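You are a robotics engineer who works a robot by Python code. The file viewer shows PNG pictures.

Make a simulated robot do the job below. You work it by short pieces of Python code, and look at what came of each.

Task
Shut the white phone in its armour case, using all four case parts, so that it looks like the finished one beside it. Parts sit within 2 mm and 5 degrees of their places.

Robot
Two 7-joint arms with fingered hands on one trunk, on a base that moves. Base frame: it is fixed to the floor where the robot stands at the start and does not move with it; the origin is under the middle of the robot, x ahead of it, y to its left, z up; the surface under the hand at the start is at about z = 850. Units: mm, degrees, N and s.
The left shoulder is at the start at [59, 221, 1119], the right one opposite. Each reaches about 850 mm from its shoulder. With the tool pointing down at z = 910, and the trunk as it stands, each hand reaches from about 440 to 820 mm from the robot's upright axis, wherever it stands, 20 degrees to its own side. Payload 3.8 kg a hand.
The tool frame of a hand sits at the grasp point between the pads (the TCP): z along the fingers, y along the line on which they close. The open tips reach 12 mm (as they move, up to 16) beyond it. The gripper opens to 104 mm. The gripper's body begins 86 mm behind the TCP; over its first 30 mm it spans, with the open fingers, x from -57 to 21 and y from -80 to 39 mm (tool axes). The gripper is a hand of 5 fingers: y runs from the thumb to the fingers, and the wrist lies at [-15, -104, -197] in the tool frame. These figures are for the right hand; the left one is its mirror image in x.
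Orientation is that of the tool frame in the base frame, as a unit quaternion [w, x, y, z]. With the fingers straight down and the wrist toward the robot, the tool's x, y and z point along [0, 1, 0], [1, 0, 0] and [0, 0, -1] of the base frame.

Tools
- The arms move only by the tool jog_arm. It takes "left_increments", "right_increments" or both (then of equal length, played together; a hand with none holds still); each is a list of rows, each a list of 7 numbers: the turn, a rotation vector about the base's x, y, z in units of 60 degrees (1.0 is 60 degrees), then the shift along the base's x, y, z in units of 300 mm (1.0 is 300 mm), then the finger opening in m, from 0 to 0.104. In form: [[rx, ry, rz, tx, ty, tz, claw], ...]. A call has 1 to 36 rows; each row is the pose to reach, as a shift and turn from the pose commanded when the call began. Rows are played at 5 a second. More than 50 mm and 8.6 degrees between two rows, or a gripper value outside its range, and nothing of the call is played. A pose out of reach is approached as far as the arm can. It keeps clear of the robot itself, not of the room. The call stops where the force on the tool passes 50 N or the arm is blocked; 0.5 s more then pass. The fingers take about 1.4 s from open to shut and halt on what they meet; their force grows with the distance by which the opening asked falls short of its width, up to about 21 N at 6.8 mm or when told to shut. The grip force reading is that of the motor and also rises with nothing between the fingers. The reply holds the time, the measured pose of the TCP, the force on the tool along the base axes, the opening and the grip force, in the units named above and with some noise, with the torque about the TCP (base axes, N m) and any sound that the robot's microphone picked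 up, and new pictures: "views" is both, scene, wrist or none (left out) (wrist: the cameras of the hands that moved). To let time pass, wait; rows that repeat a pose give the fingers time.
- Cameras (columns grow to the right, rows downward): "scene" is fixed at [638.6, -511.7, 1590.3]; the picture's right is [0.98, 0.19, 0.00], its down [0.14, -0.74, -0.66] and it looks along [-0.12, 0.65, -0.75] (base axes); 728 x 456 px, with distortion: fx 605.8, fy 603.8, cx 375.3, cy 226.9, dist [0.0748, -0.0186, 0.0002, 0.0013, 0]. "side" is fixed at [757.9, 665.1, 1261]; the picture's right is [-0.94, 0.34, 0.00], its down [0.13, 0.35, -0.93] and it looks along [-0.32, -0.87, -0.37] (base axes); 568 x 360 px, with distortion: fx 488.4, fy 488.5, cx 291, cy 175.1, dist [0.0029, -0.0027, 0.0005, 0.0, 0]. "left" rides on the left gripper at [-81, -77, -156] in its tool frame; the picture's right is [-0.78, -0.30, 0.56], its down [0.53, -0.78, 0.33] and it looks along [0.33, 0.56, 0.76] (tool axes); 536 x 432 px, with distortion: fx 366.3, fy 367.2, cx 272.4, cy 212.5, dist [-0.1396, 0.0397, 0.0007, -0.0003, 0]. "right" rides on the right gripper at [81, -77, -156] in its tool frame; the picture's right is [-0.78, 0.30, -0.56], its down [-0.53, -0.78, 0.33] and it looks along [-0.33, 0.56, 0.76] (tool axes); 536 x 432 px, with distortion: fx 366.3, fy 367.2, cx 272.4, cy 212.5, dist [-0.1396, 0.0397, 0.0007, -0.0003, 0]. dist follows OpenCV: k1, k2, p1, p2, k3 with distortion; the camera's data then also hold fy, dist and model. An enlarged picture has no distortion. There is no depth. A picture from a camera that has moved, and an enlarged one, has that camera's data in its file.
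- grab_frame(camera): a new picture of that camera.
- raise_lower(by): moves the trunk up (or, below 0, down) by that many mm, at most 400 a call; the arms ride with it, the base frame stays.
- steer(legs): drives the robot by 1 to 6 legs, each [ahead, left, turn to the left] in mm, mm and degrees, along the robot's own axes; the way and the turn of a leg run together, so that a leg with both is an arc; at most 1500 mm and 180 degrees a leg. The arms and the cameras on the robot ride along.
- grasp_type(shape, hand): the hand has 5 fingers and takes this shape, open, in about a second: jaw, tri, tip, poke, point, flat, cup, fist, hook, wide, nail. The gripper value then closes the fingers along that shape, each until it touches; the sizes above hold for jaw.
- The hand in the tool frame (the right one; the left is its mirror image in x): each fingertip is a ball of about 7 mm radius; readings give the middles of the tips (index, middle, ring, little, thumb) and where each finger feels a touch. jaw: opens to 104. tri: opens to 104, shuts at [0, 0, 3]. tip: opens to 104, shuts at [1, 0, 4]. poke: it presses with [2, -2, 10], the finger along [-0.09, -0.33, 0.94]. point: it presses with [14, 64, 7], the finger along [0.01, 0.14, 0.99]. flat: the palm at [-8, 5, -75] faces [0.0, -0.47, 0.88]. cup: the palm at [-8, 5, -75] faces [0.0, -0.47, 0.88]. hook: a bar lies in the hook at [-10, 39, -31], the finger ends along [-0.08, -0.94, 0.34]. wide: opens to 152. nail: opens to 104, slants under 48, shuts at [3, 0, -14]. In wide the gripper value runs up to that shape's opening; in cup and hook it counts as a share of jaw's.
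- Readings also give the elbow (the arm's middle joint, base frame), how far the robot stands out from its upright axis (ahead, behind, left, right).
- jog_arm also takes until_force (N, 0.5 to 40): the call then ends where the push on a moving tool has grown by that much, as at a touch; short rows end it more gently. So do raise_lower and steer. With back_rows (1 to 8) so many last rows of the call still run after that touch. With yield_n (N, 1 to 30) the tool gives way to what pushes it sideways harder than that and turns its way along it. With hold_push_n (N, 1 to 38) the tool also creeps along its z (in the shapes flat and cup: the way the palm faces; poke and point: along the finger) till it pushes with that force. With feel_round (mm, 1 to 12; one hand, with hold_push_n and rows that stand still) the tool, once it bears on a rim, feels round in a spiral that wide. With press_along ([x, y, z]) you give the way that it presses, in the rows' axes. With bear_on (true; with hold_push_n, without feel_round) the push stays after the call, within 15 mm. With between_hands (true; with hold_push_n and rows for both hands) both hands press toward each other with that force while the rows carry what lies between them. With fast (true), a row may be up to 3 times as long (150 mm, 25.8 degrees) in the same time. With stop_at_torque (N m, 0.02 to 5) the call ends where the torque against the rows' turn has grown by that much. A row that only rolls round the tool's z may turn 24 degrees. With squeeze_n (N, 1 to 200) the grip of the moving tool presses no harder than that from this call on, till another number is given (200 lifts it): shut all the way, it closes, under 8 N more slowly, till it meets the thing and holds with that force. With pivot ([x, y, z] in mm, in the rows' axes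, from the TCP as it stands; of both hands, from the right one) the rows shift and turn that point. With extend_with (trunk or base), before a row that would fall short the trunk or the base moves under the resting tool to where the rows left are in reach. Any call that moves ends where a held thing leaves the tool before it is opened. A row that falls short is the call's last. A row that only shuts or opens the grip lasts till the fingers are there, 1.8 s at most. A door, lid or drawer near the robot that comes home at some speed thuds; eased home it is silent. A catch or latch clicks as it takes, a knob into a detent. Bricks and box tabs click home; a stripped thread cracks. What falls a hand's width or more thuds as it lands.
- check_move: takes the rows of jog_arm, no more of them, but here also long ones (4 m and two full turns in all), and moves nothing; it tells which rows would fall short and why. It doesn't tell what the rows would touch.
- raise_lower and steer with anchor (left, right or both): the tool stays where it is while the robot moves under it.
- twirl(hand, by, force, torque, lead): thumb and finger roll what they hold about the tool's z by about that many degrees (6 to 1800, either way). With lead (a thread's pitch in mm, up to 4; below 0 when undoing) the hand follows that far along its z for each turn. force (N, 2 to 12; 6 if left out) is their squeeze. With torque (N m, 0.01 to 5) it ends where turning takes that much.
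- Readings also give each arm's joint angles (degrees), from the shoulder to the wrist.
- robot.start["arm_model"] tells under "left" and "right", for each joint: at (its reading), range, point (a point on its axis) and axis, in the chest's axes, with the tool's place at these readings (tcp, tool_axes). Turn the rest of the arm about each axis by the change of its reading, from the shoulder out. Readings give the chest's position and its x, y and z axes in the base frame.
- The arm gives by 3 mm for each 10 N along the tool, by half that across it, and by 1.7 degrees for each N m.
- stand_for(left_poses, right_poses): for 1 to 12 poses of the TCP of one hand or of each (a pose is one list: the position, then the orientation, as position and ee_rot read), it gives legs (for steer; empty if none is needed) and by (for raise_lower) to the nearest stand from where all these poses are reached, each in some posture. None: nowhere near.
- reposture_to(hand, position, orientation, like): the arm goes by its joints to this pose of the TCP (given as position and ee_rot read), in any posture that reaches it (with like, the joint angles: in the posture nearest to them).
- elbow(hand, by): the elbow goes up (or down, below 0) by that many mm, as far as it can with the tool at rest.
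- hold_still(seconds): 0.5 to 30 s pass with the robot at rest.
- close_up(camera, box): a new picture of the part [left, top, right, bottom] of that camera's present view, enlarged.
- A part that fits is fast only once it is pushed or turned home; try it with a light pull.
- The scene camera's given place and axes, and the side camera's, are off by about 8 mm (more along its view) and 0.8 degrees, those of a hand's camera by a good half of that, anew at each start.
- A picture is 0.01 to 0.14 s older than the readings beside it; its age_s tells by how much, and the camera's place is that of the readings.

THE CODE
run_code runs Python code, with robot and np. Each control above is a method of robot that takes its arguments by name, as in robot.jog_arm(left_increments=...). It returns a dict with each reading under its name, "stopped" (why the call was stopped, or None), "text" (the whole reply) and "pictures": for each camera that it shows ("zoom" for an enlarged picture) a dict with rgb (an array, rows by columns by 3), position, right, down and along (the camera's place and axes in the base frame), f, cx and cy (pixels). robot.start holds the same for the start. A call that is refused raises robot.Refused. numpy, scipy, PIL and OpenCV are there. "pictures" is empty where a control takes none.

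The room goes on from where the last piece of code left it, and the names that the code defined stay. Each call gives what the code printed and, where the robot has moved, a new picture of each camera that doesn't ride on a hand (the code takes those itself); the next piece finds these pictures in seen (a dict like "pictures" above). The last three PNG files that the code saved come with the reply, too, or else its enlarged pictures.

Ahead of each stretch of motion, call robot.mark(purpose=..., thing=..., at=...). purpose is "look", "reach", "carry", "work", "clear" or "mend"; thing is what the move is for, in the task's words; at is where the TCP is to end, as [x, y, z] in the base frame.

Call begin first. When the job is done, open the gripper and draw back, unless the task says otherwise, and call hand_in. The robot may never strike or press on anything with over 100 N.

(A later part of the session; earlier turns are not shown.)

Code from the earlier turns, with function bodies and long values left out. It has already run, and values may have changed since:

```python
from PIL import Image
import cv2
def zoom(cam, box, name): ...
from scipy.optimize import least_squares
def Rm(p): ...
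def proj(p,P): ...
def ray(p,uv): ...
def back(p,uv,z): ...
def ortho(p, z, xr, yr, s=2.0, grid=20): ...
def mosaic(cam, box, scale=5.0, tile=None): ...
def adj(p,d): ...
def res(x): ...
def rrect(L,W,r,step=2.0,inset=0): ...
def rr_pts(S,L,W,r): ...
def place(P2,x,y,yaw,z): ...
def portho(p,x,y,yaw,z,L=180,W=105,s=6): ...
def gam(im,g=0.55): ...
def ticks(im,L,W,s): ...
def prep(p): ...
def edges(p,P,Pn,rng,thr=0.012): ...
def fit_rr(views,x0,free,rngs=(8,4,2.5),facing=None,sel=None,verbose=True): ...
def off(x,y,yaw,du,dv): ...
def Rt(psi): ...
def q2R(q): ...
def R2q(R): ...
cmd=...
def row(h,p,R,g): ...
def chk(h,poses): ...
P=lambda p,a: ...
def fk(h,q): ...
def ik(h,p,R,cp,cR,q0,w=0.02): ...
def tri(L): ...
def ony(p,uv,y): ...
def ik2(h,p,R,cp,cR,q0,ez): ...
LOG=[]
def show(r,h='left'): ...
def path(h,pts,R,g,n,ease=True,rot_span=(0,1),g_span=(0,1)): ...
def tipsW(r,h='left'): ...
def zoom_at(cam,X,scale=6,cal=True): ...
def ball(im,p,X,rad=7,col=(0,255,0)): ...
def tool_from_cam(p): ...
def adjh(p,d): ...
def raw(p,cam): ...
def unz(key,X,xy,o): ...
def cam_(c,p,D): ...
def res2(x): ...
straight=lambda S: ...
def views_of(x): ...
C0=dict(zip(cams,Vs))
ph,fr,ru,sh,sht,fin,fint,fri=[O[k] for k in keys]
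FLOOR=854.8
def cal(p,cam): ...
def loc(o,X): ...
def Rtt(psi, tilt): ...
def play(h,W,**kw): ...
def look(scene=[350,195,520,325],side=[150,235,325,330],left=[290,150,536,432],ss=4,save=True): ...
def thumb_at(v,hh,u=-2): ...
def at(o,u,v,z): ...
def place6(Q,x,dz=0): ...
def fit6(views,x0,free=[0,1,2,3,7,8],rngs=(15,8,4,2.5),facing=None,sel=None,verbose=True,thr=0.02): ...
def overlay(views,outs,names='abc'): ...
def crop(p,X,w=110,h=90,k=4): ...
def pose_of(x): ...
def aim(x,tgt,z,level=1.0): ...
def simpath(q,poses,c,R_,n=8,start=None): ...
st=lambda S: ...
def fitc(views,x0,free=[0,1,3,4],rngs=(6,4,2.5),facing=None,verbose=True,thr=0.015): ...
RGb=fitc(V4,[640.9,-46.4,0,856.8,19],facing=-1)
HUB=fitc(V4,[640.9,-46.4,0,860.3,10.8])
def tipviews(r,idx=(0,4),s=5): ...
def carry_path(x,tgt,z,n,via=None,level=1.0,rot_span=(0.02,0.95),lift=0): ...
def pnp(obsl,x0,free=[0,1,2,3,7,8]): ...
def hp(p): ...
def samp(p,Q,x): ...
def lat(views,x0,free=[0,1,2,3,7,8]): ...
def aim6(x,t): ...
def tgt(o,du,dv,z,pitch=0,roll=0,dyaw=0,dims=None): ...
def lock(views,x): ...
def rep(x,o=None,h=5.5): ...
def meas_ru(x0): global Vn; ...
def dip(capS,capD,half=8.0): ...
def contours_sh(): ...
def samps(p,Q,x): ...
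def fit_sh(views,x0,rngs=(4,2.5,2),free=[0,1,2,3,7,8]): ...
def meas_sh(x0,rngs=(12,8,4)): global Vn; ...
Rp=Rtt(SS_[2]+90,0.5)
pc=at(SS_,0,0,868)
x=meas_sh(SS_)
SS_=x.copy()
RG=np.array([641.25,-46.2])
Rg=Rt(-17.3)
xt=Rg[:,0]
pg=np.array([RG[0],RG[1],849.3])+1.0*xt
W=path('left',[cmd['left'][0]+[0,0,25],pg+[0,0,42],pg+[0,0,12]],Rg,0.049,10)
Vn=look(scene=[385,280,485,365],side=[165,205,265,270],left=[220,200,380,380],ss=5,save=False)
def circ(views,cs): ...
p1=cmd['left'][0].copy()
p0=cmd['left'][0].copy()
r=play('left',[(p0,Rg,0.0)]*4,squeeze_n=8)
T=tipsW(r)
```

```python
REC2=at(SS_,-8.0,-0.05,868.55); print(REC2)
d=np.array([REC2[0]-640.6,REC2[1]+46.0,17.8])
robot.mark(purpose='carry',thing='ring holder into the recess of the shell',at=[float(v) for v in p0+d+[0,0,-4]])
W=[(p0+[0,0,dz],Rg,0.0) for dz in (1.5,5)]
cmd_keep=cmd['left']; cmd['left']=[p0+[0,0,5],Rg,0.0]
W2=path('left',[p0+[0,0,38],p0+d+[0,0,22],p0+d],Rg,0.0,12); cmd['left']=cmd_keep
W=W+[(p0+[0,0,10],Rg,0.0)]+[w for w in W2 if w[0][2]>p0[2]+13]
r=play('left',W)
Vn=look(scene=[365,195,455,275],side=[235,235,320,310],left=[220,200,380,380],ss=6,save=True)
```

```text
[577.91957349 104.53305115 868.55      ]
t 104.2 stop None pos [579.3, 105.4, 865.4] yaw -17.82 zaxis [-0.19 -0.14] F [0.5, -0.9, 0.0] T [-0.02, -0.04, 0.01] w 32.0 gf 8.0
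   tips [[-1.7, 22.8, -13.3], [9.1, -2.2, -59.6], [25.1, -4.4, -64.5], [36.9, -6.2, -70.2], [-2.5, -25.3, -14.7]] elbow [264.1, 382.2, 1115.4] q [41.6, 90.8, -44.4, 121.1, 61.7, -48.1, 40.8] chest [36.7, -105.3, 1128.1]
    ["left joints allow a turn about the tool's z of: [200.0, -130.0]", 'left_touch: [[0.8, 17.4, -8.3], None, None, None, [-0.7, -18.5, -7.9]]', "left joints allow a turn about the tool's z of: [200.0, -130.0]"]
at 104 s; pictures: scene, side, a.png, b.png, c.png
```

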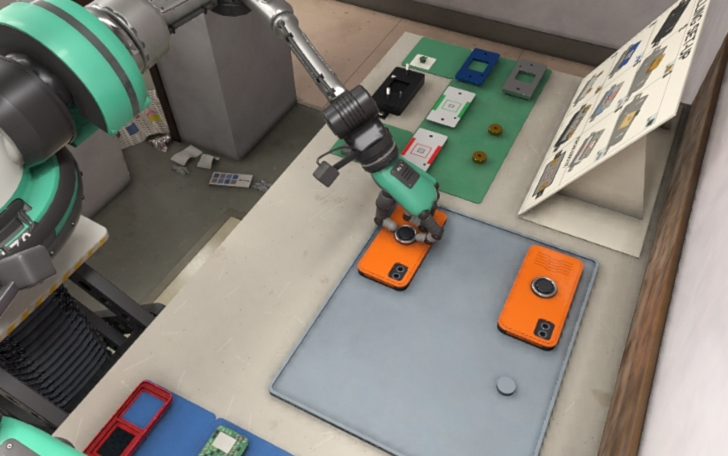

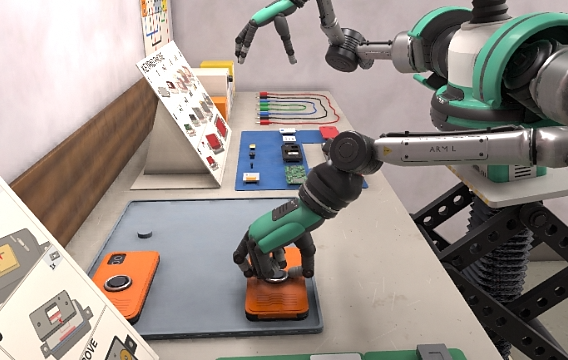

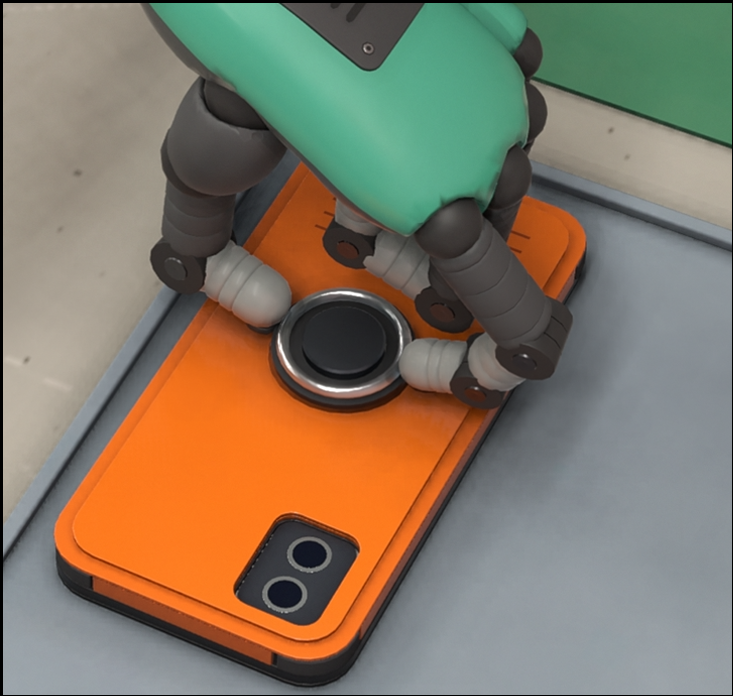

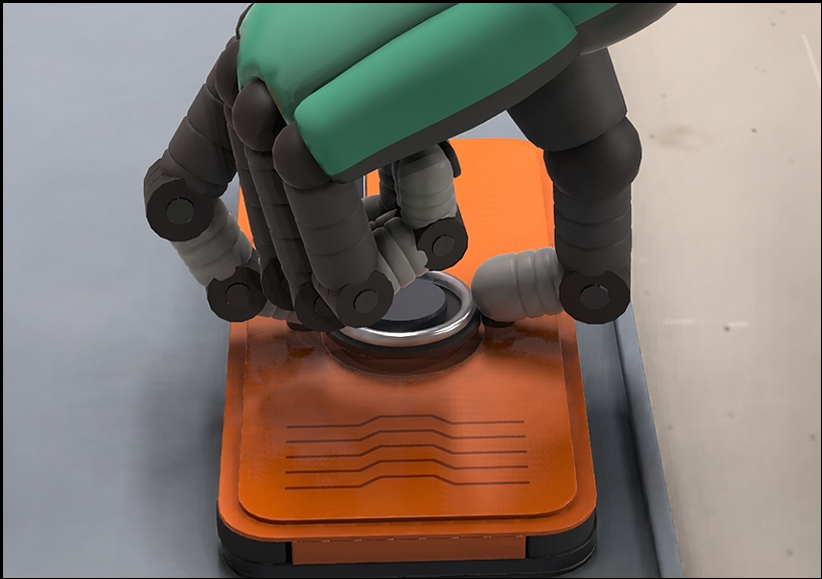

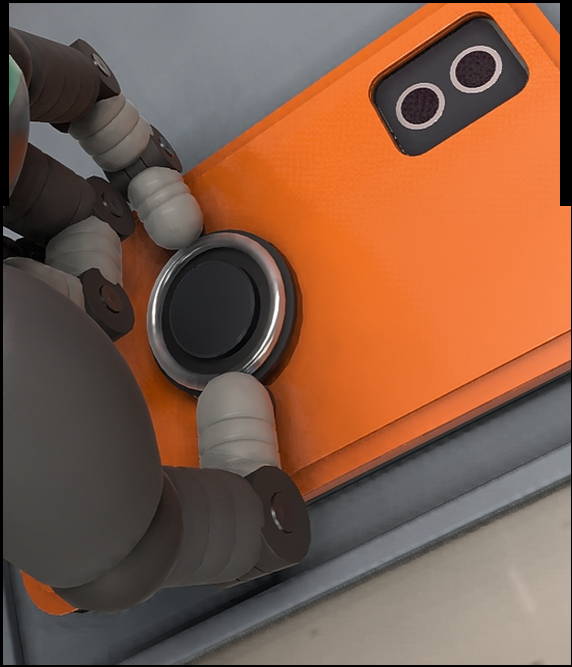

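```python
aa=np.linspace(0,2*np.pi,72,endpoint=False); NN=np.c_[np.cos(aa),np.sin(aa)]
RC=[(19.0,0.0,1),(19.0,2.2,-1),(10.8,5.4,None)]
def fit_ring(views,x0,free=[0,1,3],rngs=(6,4,2.5,2),RCs=None):
    x=np.array(x0,float); RCs=RCs or RC
    for rng in rngs:
        E=[]
        for rad,dz,fc in RCs:
            P,Pn=place6(NN*rad,x,dz),place6(NN*(rad+1),x,dz)
            for p in views:
                e,n,ok=edges(p,P,Pn,rng,0.012)
                if fc:
                    dv=np.array(p['position'])-P; dv[:,2]=0; dv/=np.linalg.norm(dv,axis=1)[:,None]
                    ok&=(dv*(Pn-P)).sum(1)*fc>(0.0 if fc>0 else 0.0)
                E.append((p,NN[ok]*rad,dz,e[ok],n[ok]))
        def r_(v):
            y=x.copy(); y[free]=v
            return np.concatenate([((proj(p,place6(Q,y,dz))-e)*n).sum(1) for p,Q,dz,e,n in E])
        s=least_squares(r_,x[free],loss='cauchy',f_scale=0.7); x[free]=s.x
    print('ring',np.round(x[[0,1,3,7,8]],2),len(s.fun),round(np.median(np.abs(s.fun)),2)); return x
mk=lambda x,y,z:[x,y,0,z,0,0,0,0,0]
_=fit_ring([C0['scene'],C0['side']],mk(641.2,-46.2,854.8))
rf=fit_ring([C0['scene'],C0['side']],mk(790,42.3,867.8)); print('finished ring in its shell',loc(fin,rf[:2]),rf[3]-fint[3])
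Xh,e=tri([(Vn[0],(344,337)),(Vn[1],(403,297))]); print(Xh,e)
xr=fit_ring(Vn[:2],mk(Xh[0],Xh[1],Xh[2]-5.4))
xs=fit_sh(Vn[:2],SS_); REC2=at(xs,-8.0,-0.05,xs[3]+1.47)
print('ring - recess',np.round(xr[[0,1,3]]-REC2,2))
def ringov(views,xr):
    circ(views,[([xr[0],xr[1],0,xr[3]+dz,rad],(0,255,0)) for rad,dz,_ in RC[::2]]+[([REC2[0],REC2[1],0,REC2[2],19.5],(0,0,255))])
ringov(Vn[:2],xr)
```

```text
ring [641.29 -46.59 854.92   0.     0.  ] 230 0.49
ring [789.93  41.82 867.98   0.     0.  ] 243 0.55
finished ring in its shell [-7.68083033 -0.1102579 ] -0.5670195278364645
[578.04433203 103.90646643 877.04137839] [array([-1.2, -0.5]), array([-1.4,  0.4])]
ring [578.24 102.47 871.22   0.     0.  ] 169 0.72
sh [ 575.65   96.78 -107.38  867.16    0.02   -0.12] 588 0.27 lines [0.03, 0.75]
ring - recess [ 0.25 -1.96  2.59]
at 104 s; pictures: a.png, b.png
```

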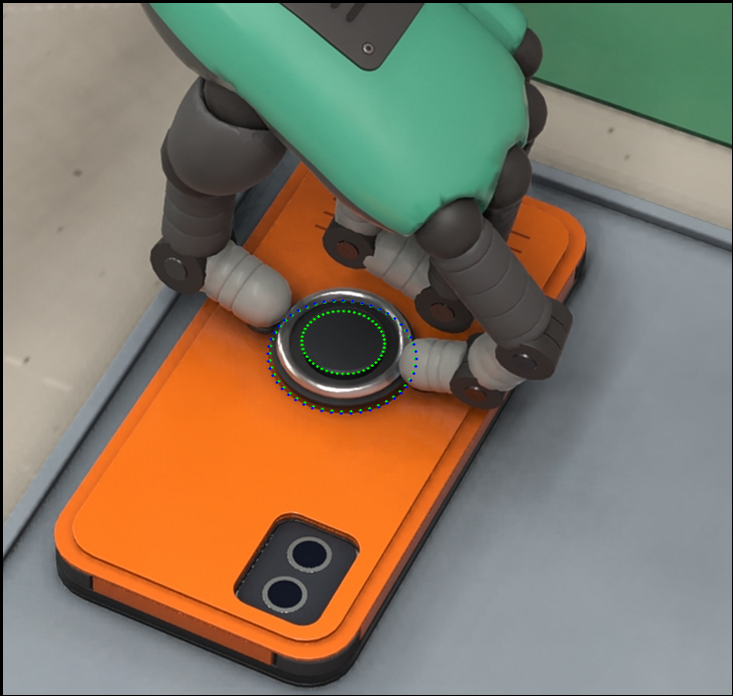

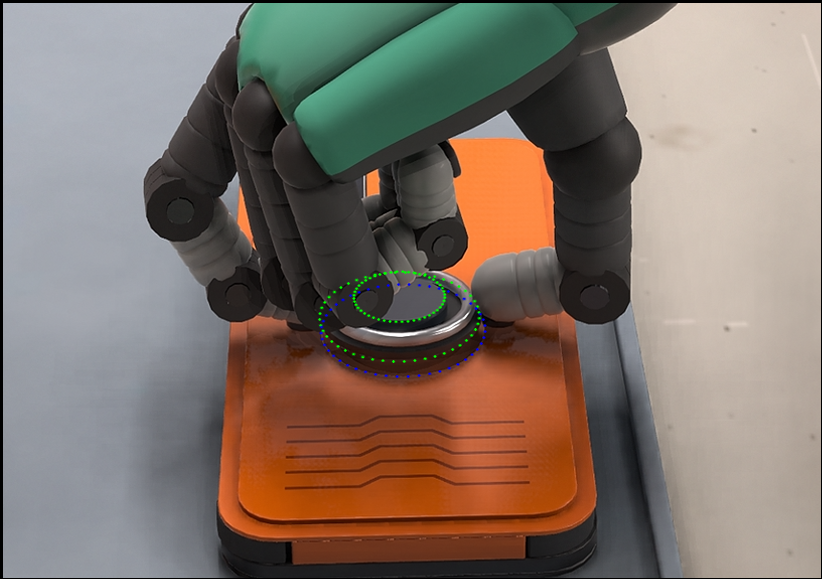

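```python
def cropk(p,X,w,h,k,g=0.5,marks=()):
    u,v=proj(p,X).astype(int); im=cv2.copyMakeBorder(p['rgb'],300,300,300,300,cv2.BORDER_CONSTANT)[v+300-h:v+300+h,u+300-w:u+300+w]
    im=cv2.resize(gam(im,g),None,fx=k,fy=k,interpolation=cv2.INTER_CUBIC)
    for P_,col in marks:
        for a_,b_ in (proj(p,P_)-[u-w,v-h]+0.5)*k-0.5: cv2.circle(im,(int(a_*16),int(b_*16)),20,col,-1,cv2.LINE_AA,4)
    return im
def ringmarks(x): return [(place6(NN*rad,x,dz),(0,255,0)) for rad,dz in ((19,0),(10.8,5.4))]
r0=np.array(mk(641.29,-46.59,854.92),float)
xh=np.array(mk(Xh[0],Xh[1],Xh[2]-5.4),float)
top=np.hstack([cropk(Vn[0],xh[[0,1,3]],100,75,4,marks=ringmarks(xh)),cropk(Vn[1],xh[[0,1,3]],100,75,4,marks=ringmarks(xh))])
bot=np.hstack([cropk(C0['scene'],r0[[0,1,3]],100,75,4,marks=ringmarks(r0)),cropk(C0['side'],r0[[0,1,3]],100,75,4,marks=ringmarks(r0))])
Image.fromarray(np.vstack([top,bot])).save('a.png')
```

```text
at 104 s; pictures: a.png
```

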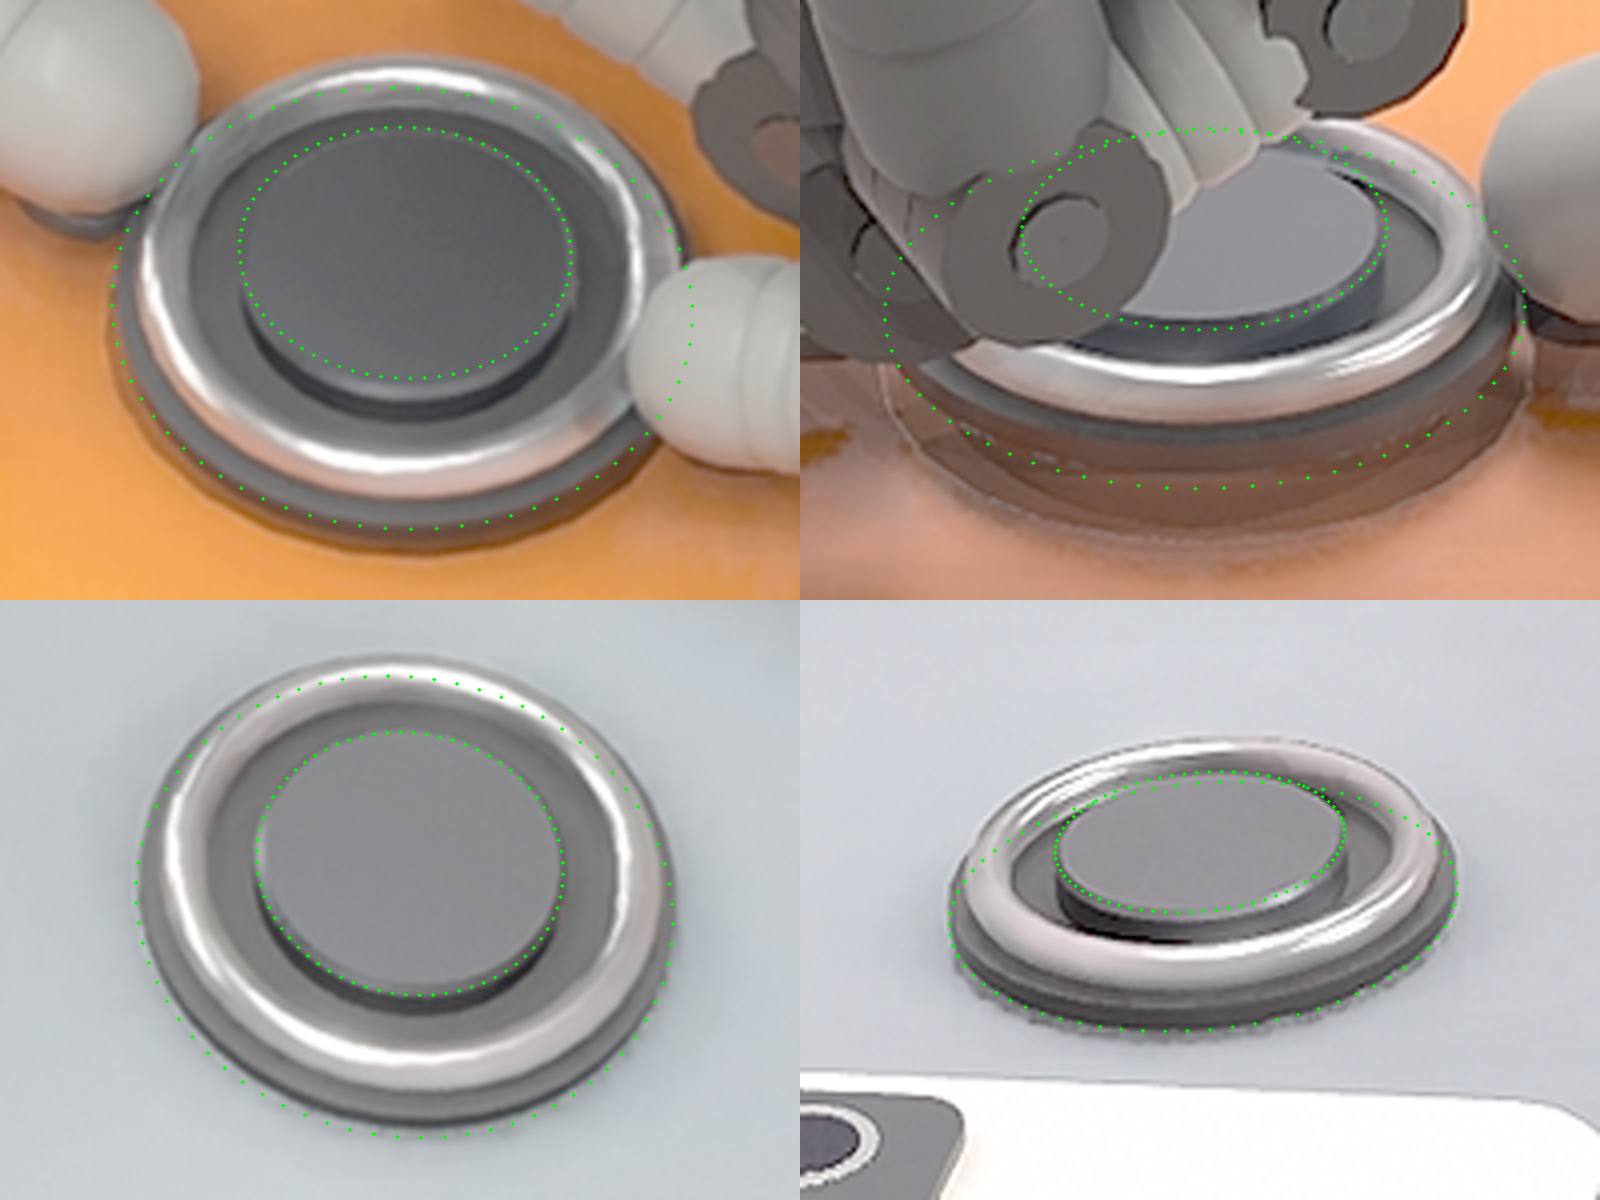

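```python
RC2=[(19.0,0.4,1),(19.0,2.2,-1),(10.75,5.3,None)]
r0=fit_ring([C0['scene'],C0['side']],mk(641.25,-46.3,854.8),RCs=RC2,rngs=(3,2),free=[0,1,3,7,8])
xr=fit_ring(Vn[:2],[578.2,102.8,0,871.3,0,0,0,0,2.5],RCs=RC2,rngs=(3,2,2),free=[0,1,3,7,8])
e=REC2-xr[[0,1,3]]; print(np.round(e,2))
p0=cmd['left'][0].copy(); p1=p0+[e[0],e[1],0]
r=play('left',[(p0+[e[0]*.7,e[1]*.7,0],Rg,0.0),(p1+[0,0,-0.5],Rg,0.0),(p1+[0,0,-1.2],Rg,0.0),(p1+[0,0,-1.8],Rg,0.0)])
def meas_ring(x0):
    global Vn
    Vn=look(scene=[365,195,455,275],side=[235,235,320,310],left=None,ss=6,save=False)
    xr=fit_ring(Vn,x0,RCs=RC2,rngs=(4,3,2),free=[0,1,3,7,8]); print('ring - recess',np.round(xr[[0,1,3]]-REC2,2))
    mks=[(place6(NN*rad,xr,dz),(0,255,0)) for rad,dz in ((19,0.4),(10.75,5.3))]
    Image.fromarray(np.hstack([cropk(v,xr[[0,1,3]],100,75,4,marks=mks) for v in Vn])).save('a.png'); return xr
y=xr.copy(); y[[0,1,3]]+=np.array(r['left_position'])-LOG[-2]['left_position']
xr=meas_ring(y)
```

```text
ring [641.31 -46.43 854.85  -0.48  -1.49] 266 0.5
ring [578.22 103.37 871.18   0.75   3.39] 186 0.53
[-0.23  1.06 -2.56]
t 105.1 stop None pos [578.8, 106.1, 863.4] yaw -17.82 zaxis [-0.19 -0.14] F [0.9, -0.6, -1.8] T [0.0, 0.02, 0.01] w 32.0 gf 8.4
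   tips [[-1.7, 22.8, -13.3], [9.1, -2.2, -59.6], [25.1, -4.4, -64.5], [36.9, -6.2, -70.2], [-2.5, -25.3, -14.7]] elbow [262.2, 385.4, 1115.8] q [41.4, 90.9, -44.6, 121.0, 61.5, -47.7, 40.9] chest [36.7, -105.3, 1128.1]
    ["left joints allow a turn about the tool's z of: [200.0, -130.0]", 'left_touch: [[1.2, 17.9, -7.3], None, None, None, [-0.2, -18.8, -8.1]]', "left joints allow a turn about the tool's z of: [200.0, -130.0]"]
ring [578.05 104.19 869.07   0.28   2.94] 201 0.47
ring - recess [ 0.06 -0.24  0.45]
at 105 s; pictures: scene, side, a.png
```

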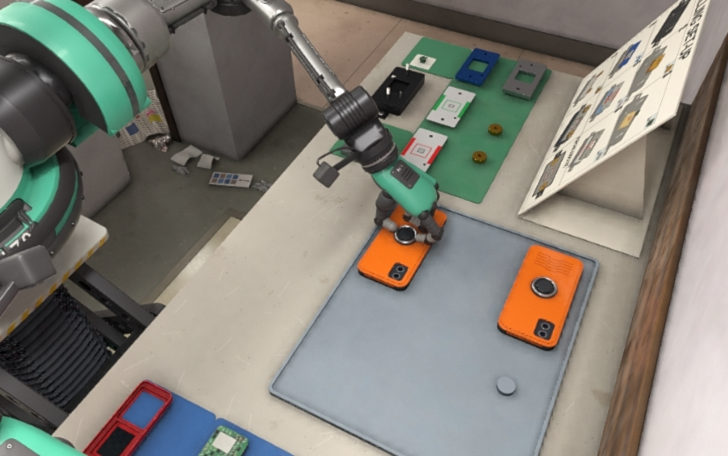

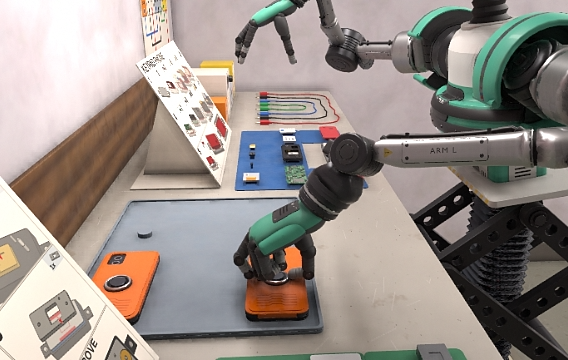

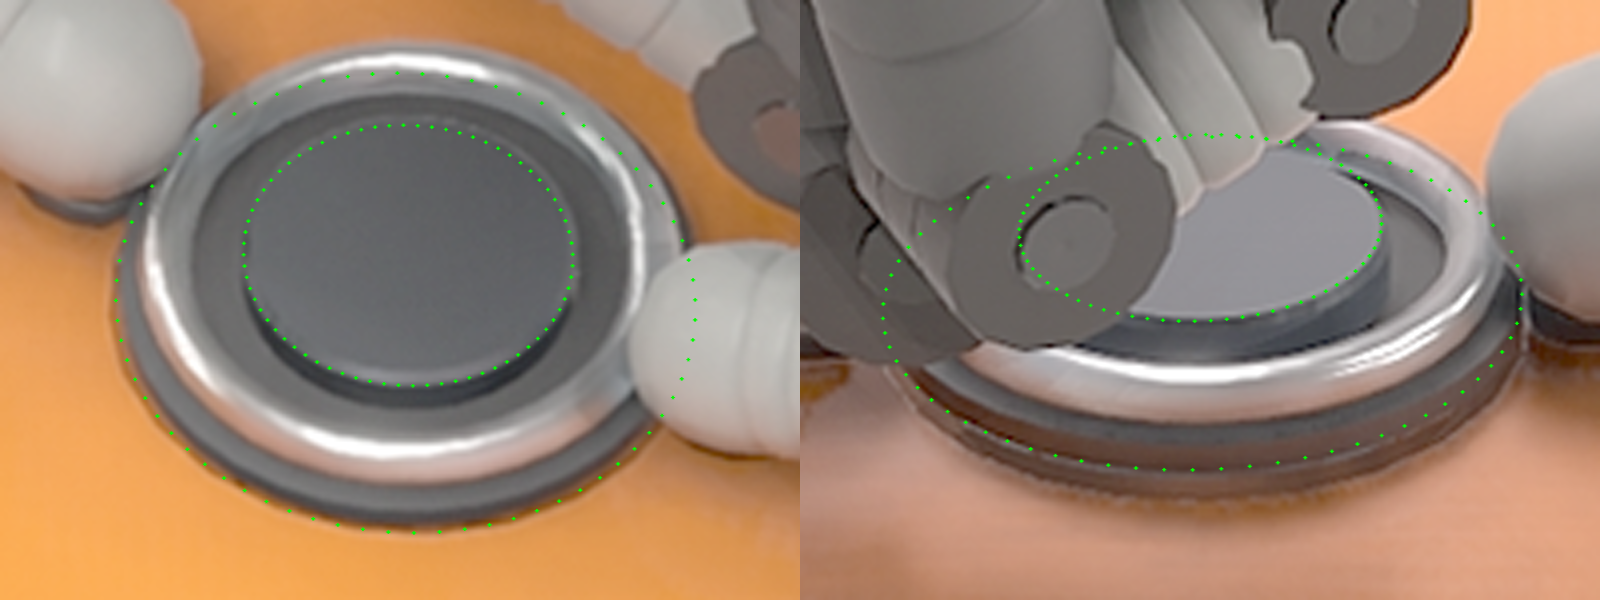

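```python
p0=cmd['left'][0]+[0,0.15,-0.9]
r=play('left',[(p0,Rg,0.0),(p0,Rg,0.0),(p0,Rg,0.042),(p0,Rg,0.042),(p0,Rg,0.042),(p0+[0,0,4],Rg,0.042),(p0+[0,0,9],Rg,0.042)],squeeze_n=200)
y=xr.copy(); y[3]=868; y[7:]=0
xr=meas_ring(y)
```

```text
t 107.5 stop None pos [579.5, 105.5, 869.6] yaw -17.82 zaxis [-0.19 -0.14] F [0.3, 0.3, 0.8] T [0.0, -0.01, 0.0] w 41.5 gf 0.0
   tips [[-0.6, 28.1, -14.0], [9.1, -3.3, -46.8], [25.0, -6.4, -55.3], [35.8, -8.5, -61.8], [-0.6, -27.8, -14.2]] elbow [261.0, 387.5, 1118.8] q [41.9, 91.3, -43.9, 121.3, 62.7, -48.4, 40.3] chest [36.6, -105.3, 1128.1]
    ["left joints allow a turn about the tool's z of: [200.0, -130.0]", "left joints allow a turn about the tool's z of: [200.0, -130.0]"]
ring [577.85 104.86 867.66   0.36   1.88] 249 0.44
ring - recess [-0.14  0.43 -0.96]
at 108 s; pictures: scene, side, a.png
```

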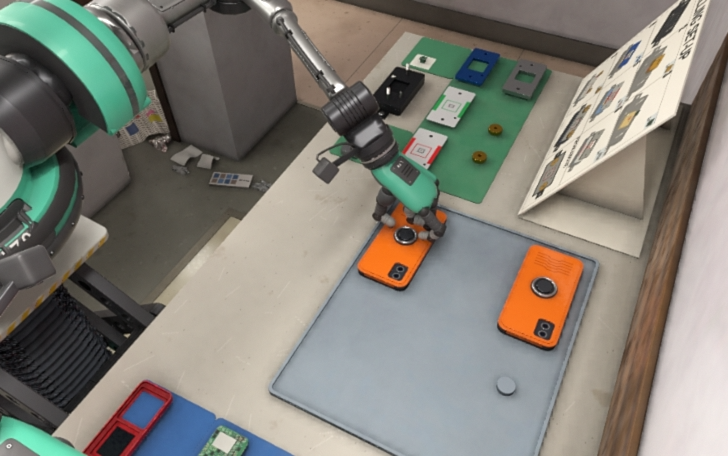

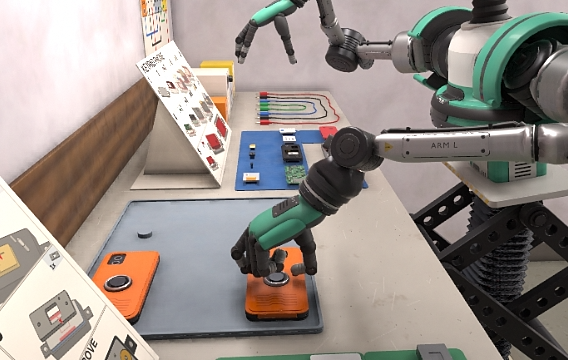

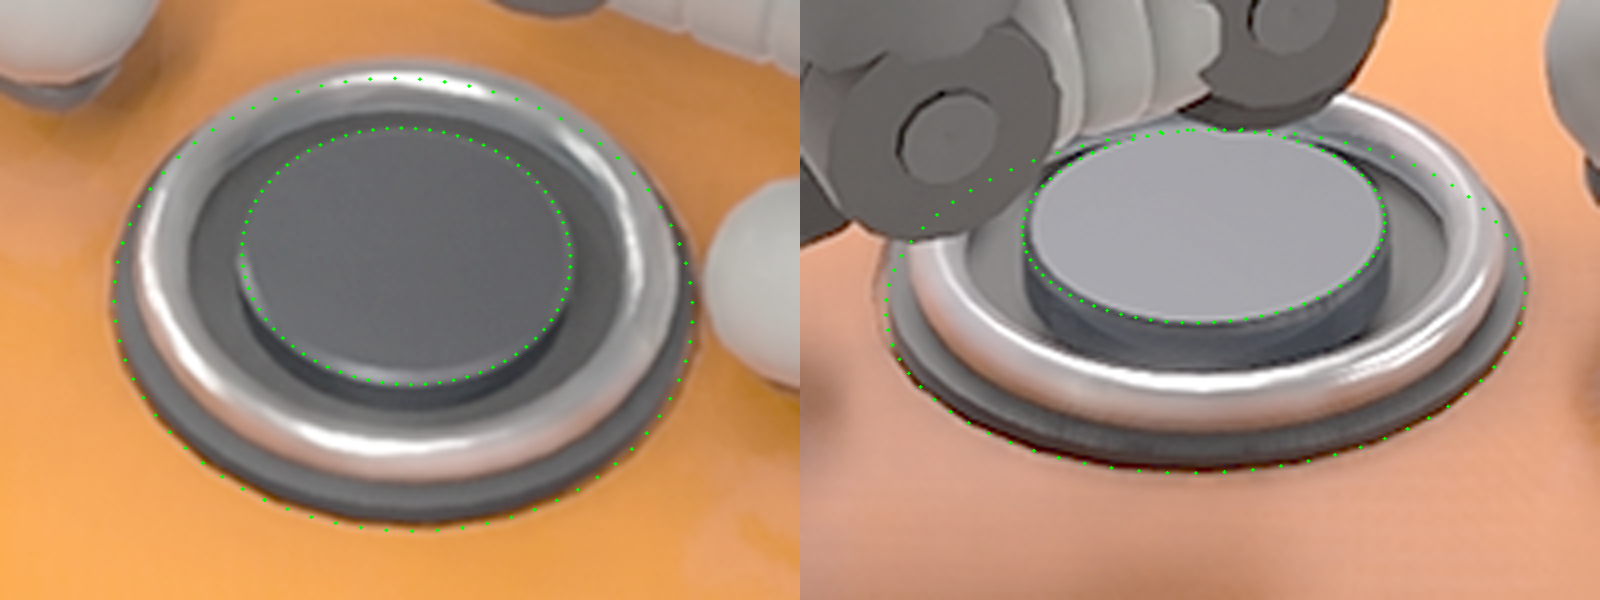

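```python
rf=fit_ring([C0['scene'],C0['side'],C0['left'],C0['right']],mk(790,42.2,867.8),RCs=RC2,rngs=(4,3,2),free=[0,1,3,7,8]); print('finished',np.round(loc(fin,rf[:2]),2),round(rf[3]-fint[3],2))
rf=fit_ring([C0['scene'],C0['side']],rf,RCs=RC2,rngs=(3,2),free=[0,1,3,7,8]); print('finished',np.round(loc(fin,rf[:2]),2),round(rf[3]-fint[3],2))
mks=lambda xr:[(place6(NN*rad,xr,dz),(0,255,0)) for rad,dz in ((19,0.4),(10.75,5.3))]
Image.fromarray(np.hstack([cropk(v,rf[[0,1,3]],100,75,4,marks=mks(rf)) for v in (C0['scene'],C0['side'])])).save('a.png')
```

```text
ring [789.96  42.08 867.76  -1.85  -0.11] 489 0.51
finished [-7.94 -0.15] -0.79
ring [789.95  41.91 867.89  -0.98   0.06] 241 0.43
finished [-7.77 -0.11] -0.66
at 108 s; pictures: a.png
```

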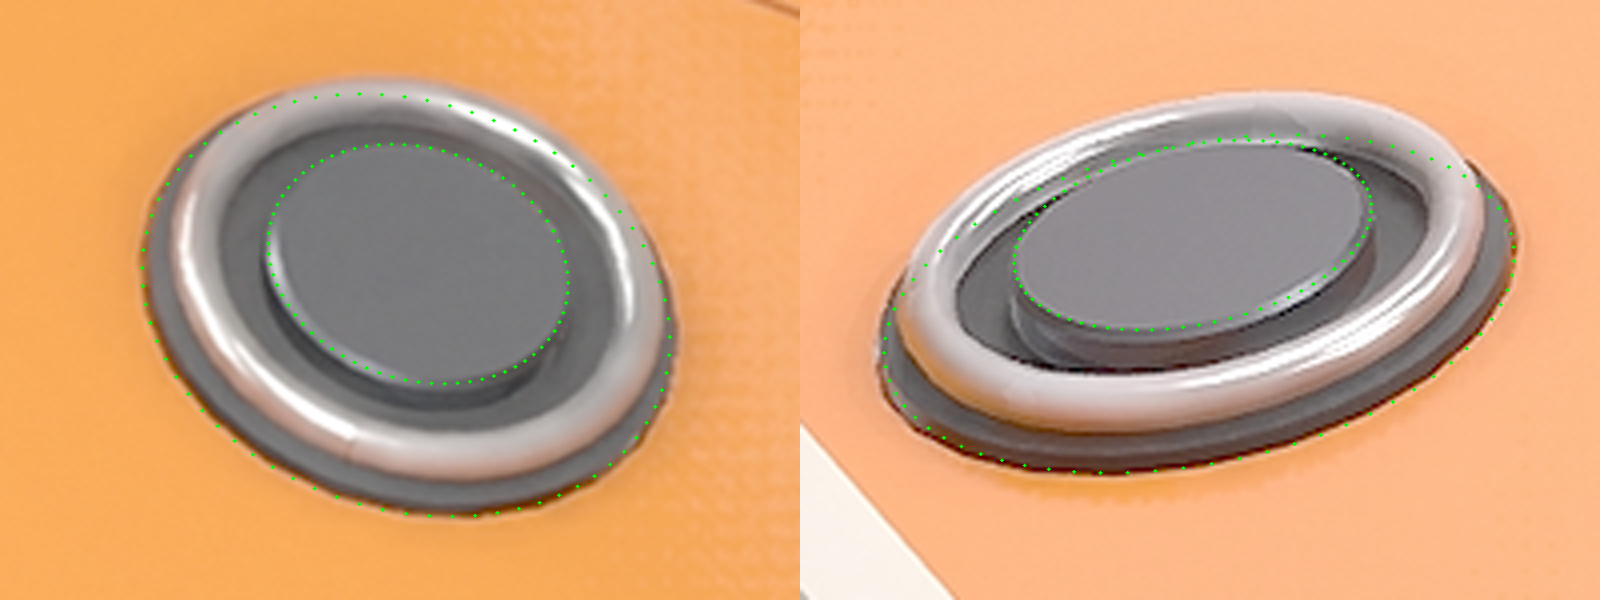

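```python
import inspect
for l in LOG[-4:]:
    print({k:l[k] for k in ('clock','stopped','left_position','left_ft_force','left_grip_width','left_fingertips')})
V=look(scene=[365,175,475,285],side=[215,215,330,320],left=[200,100,536,432],ss=5)
```

```text
{'clock': 100.8, 'stopped': None, 'left_position': [641.8, -44.7, 849.2], 'left_ft_force': [-0.7, 0.0, 1.0], 'left_grip_width': 33.1, 'left_fingertips': [[-1.7, 22.8, -13.3], [8.3, -3.9, -48.4], [25.0, -7.7, -57.3], [35.8, -8.2, -62.6], [-2.5, -25.3, -14.7]]}
{'clock': 104.2, 'stopped': None, 'left_position': [579.3, 105.4, 865.4], 'left_ft_force': [0.5, -0.9, 0.0], 'left_grip_width': 32.0, 'left_fingertips': [[-1.7, 22.8, -13.3], [9.1, -2.2, -59.6], [25.1, -4.4, -64.5], [36.9, -6.2, -70.2], [-2.5, -25.3, -14.7]]}
{'clock': 105.1, 'stopped': None, 'left_position': [578.8, 106.1, 863.4], 'left_ft_force': [0.9, -0.6, -1.8], 'left_grip_width': 32.0, 'left_fingertips': [[-1.7, 22.8, -13.3], [9.1, -2.2, -59.6], [25.1, -4.4, -64.5], [36.9, -6.2, -70.2], [-2.5, -25.3, -14.7]]}
{'clock': 107.5, 'stopped': None, 'left_position': [579.5, 105.5, 869.6], 'left_ft_force': [0.3, 0.3, 0.8], 'left_grip_width': 41.5, 'left_fingertips': [[-0.6, 28.1, -14.0], [9.1, -3.3, -46.8], [25.0, -6.4, -55.3], [35.8, -8.5, -61.8], [-0.6, -27.8, -14.2]]}
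at 108 s; pictures: a.png, b.png, c.png
```

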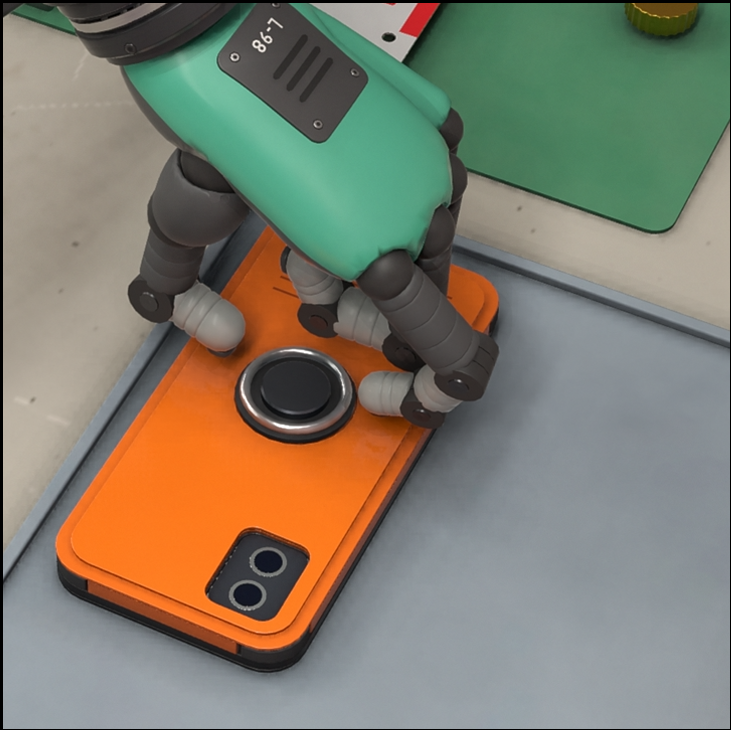

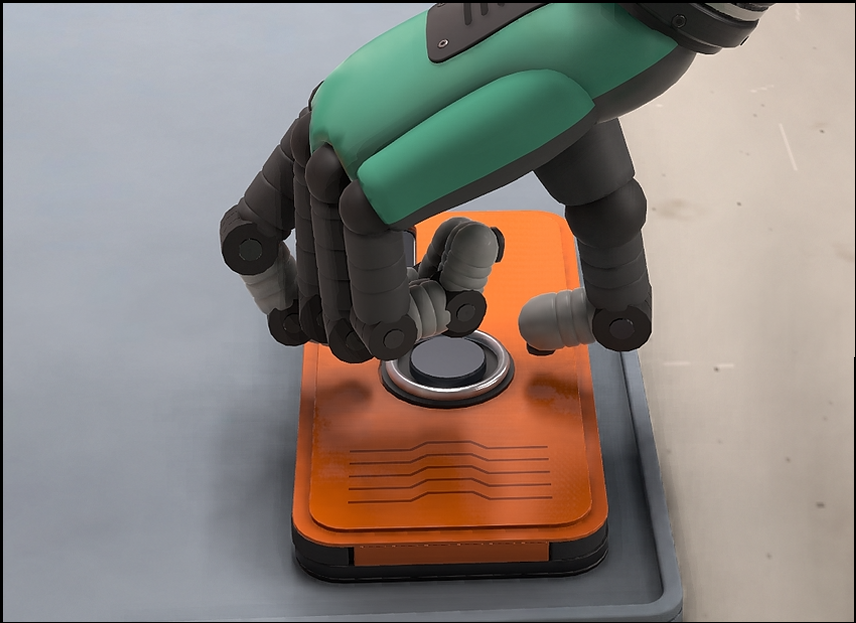

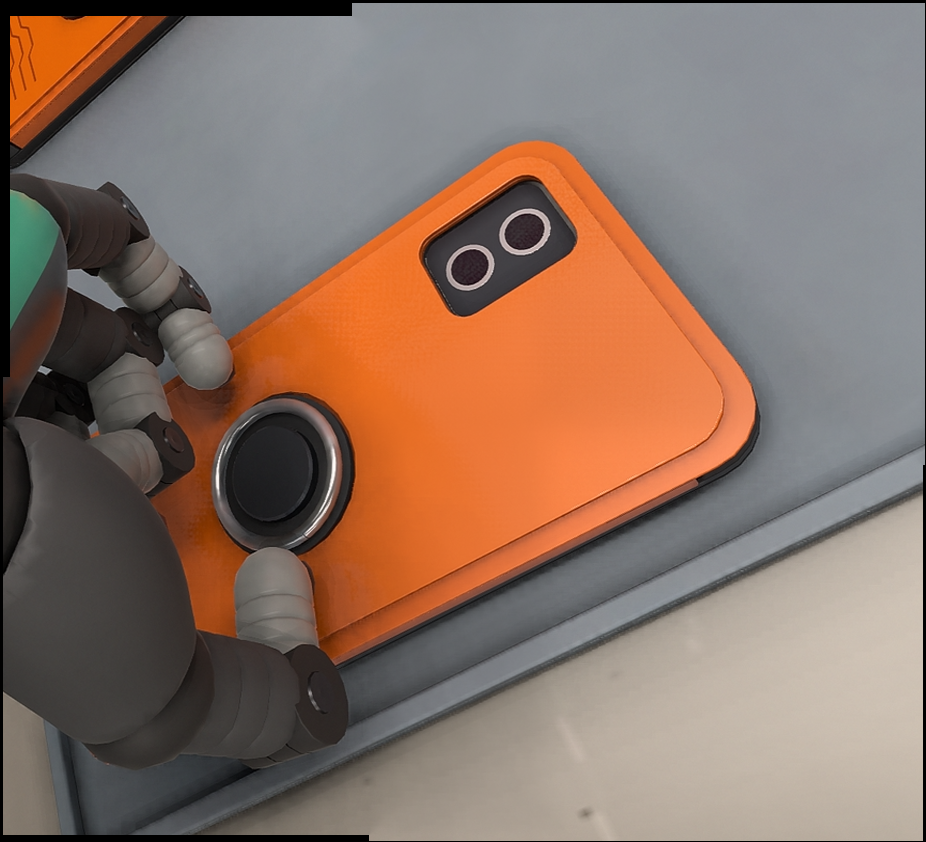

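```python
R0=cmd['left'][1]
robot.mark(purpose='work',thing='ring holder: press it home in the shell',at=[579,107.5,866])
W=[((578.7,106.8,876),R0,0.040),((578.8,107.3,878),R0,0.030),((578.9,107.7,878),R0,0.018),((578.9,107.7,877),R0,0.008),((578.9,107.7,874),R0,0.006)]
W+=[((578.9,107.7,z),R0,0.006) for z in (871,868.5,866.5,864.5,862.5,860.5,858.5,856.5)]
r=play('left',W,until_force=20)
print(tipsW(r))
V=look(scene=[365,175,475,285],side=[215,215,330,320],left=[200,100,536,432],ss=5)
```

```text
t 111.5 stop None pos [579.8, 107.9, 864.6] yaw -17.73 zaxis [ 0.68 -0.35] F [-2.3, 3.7, 18.1] T [-0.13, -0.02, 0.01] w 7.9 gf 0.1
   tips [[-3.3, 9.1, -15.1], [9.1, -3.3, -46.8], [25.0, -6.4, -55.3], [36.5, -7.4, -62.2], [-1.7, -11.2, -16.5]] elbow [262.3, 386.2, 1116.0] q [41.0, 91.1, -44.4, 120.8, 61.2, -46.8, 41.0] chest [34.5, -106.2, 1126.4]
    ["left joints allow a turn about the tool's z of: [200.0, -130.0]", 'heard: snap', 'left_touch: [[-7.4, 12.3, -8.4], None, None, None, [-1.6, -10.0, -7.9]]', "left joints allow a turn about the tool's z of: [200.0, -130.0]"]
[[587.28250345 102.07925124 879.82632674]
 [578.8700728  117.86031454 911.33186675]
 [580.65750578 134.00130738 919.75465925]
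 [583.12440597 145.30209229 926.61517409]
 [568.41840253 109.79181036 880.9542133 ]]
at 111 s; pictures: scene, side, a.png, b.png, c.png
```

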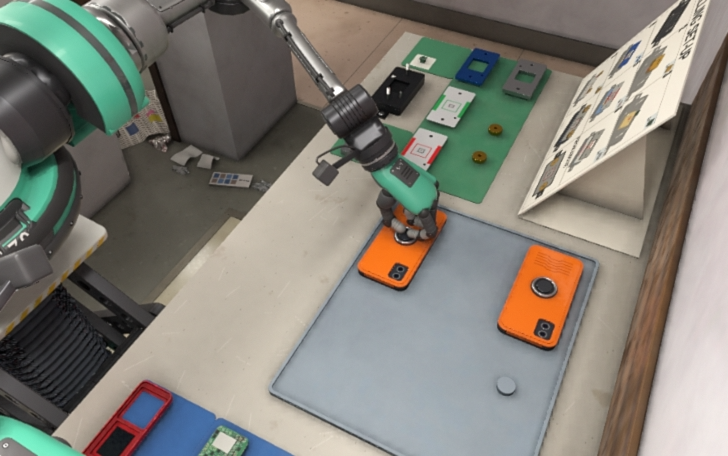

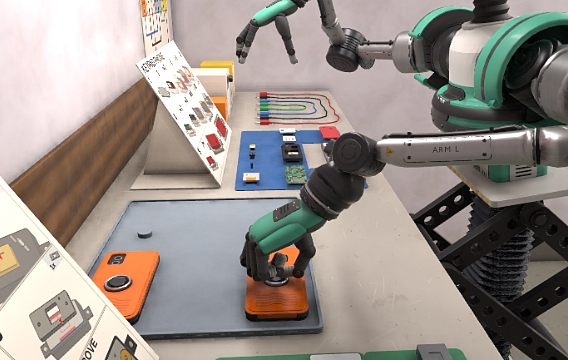

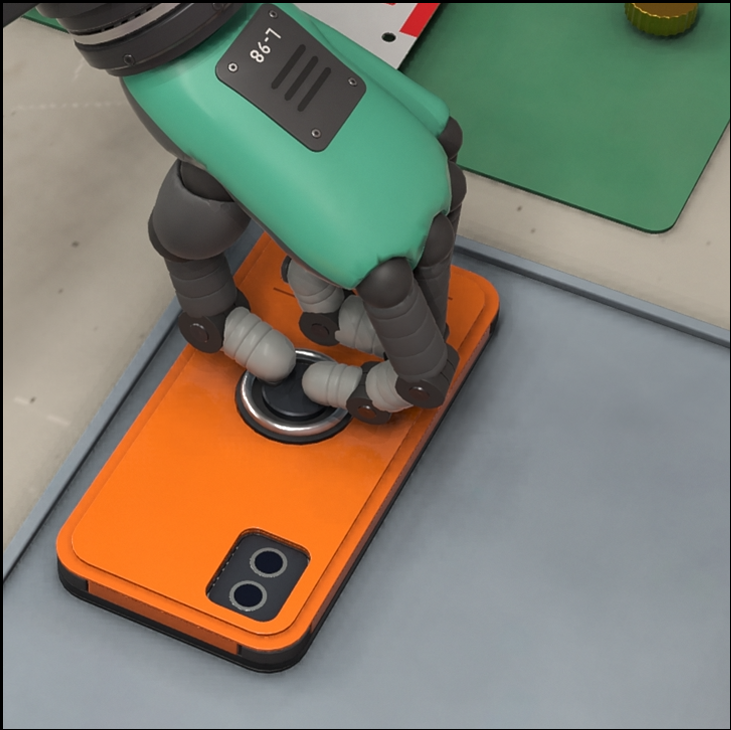

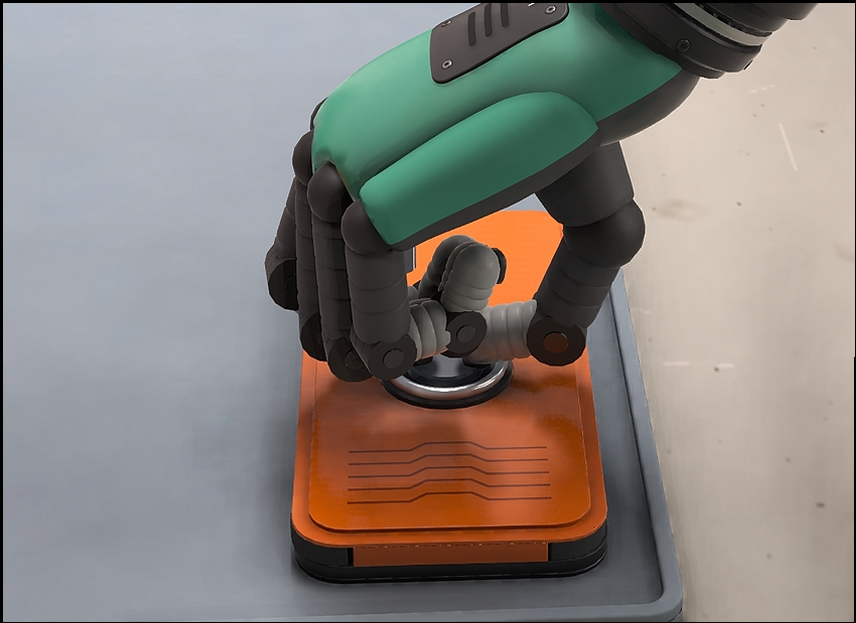

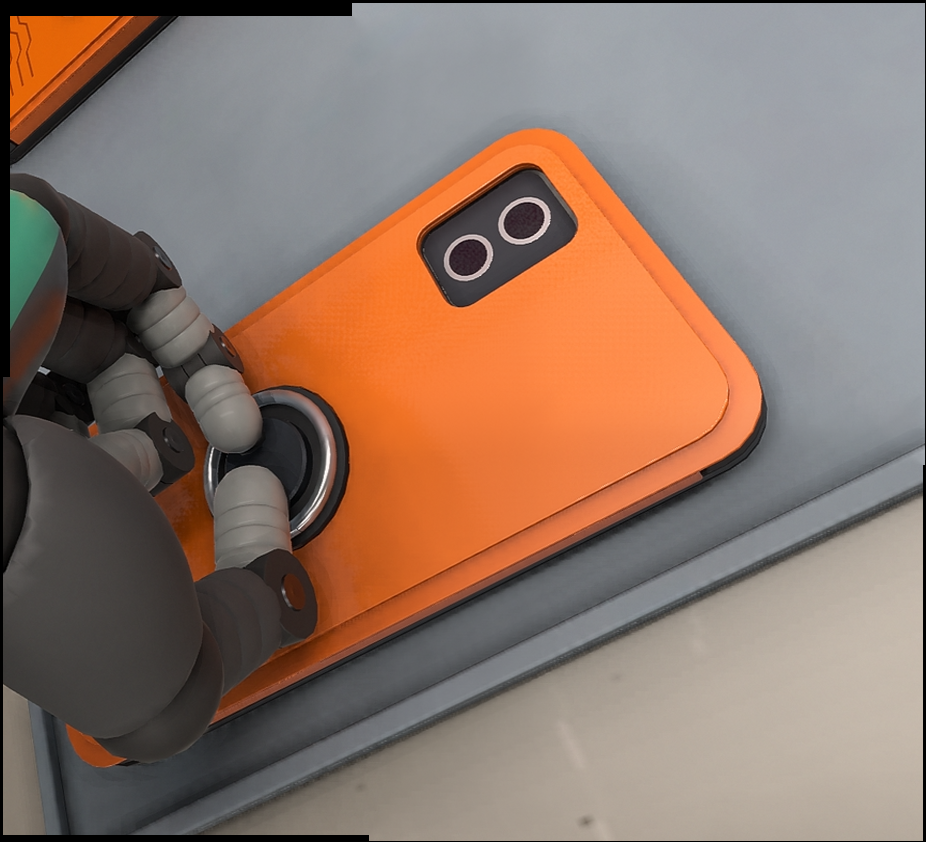

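```python
R0=cmd['left'][1]
goal=np.array([535,150,990.])
robot.mark(purpose='clear',thing='phone in its armour case',at=list(goal))
W=path('left',[(578.9,107.7,930),(570,118,965),goal],R0,0.09,8,g_span=(0.2,1))
for w in W: print(np.round(w[0],1),round(w[2],3))
r=play('left',W)
V=look(scene=[340,190,610,365],side=[70,235,335,335],left=None,ss=4)
```

```text
[578.9 107.7 863.2] 0.006
[578.5 108.1 880.9] 0.006
[576.9 109.9 905.8] 0.018
[572.2 114.7 933.7] 0.037
[562.8 124.  959.1] 0.057
[550.1 136.  976.9] 0.074
[539.3 146.  986.7] 0.085
[535. 150. 990.] 0.09
t 114.2 stop None pos [536.6, 150.7, 986.9] yaw -17.66 zaxis [-0.23  0.12] F [-0.5, -0.3, 0.7] T [-0.02, 0.01, -0.02] w 89.2 gf 0.1
   tips [[0.4, 52.6, 5.5], [9.1, -3.3, -46.8], [25.0, -6.4, -55.3], [36.5, -7.4, -62.2], [-0.1, -53.7, 3.0]] elbow [184.7, 392.7, 1199.2] q [55.5, 112.6, -43.0, 128.1, 91.0, -50.2, 26.4] chest [36.4, -105.6, 1125.2]
    ["left joints allow a turn about the tool's z of: [120.0, -60.0]", "left joints allow a turn about the tool's z of: [120.0, -60.0]"]
at 114 s; pictures: scene, side, a.png, b.png
```

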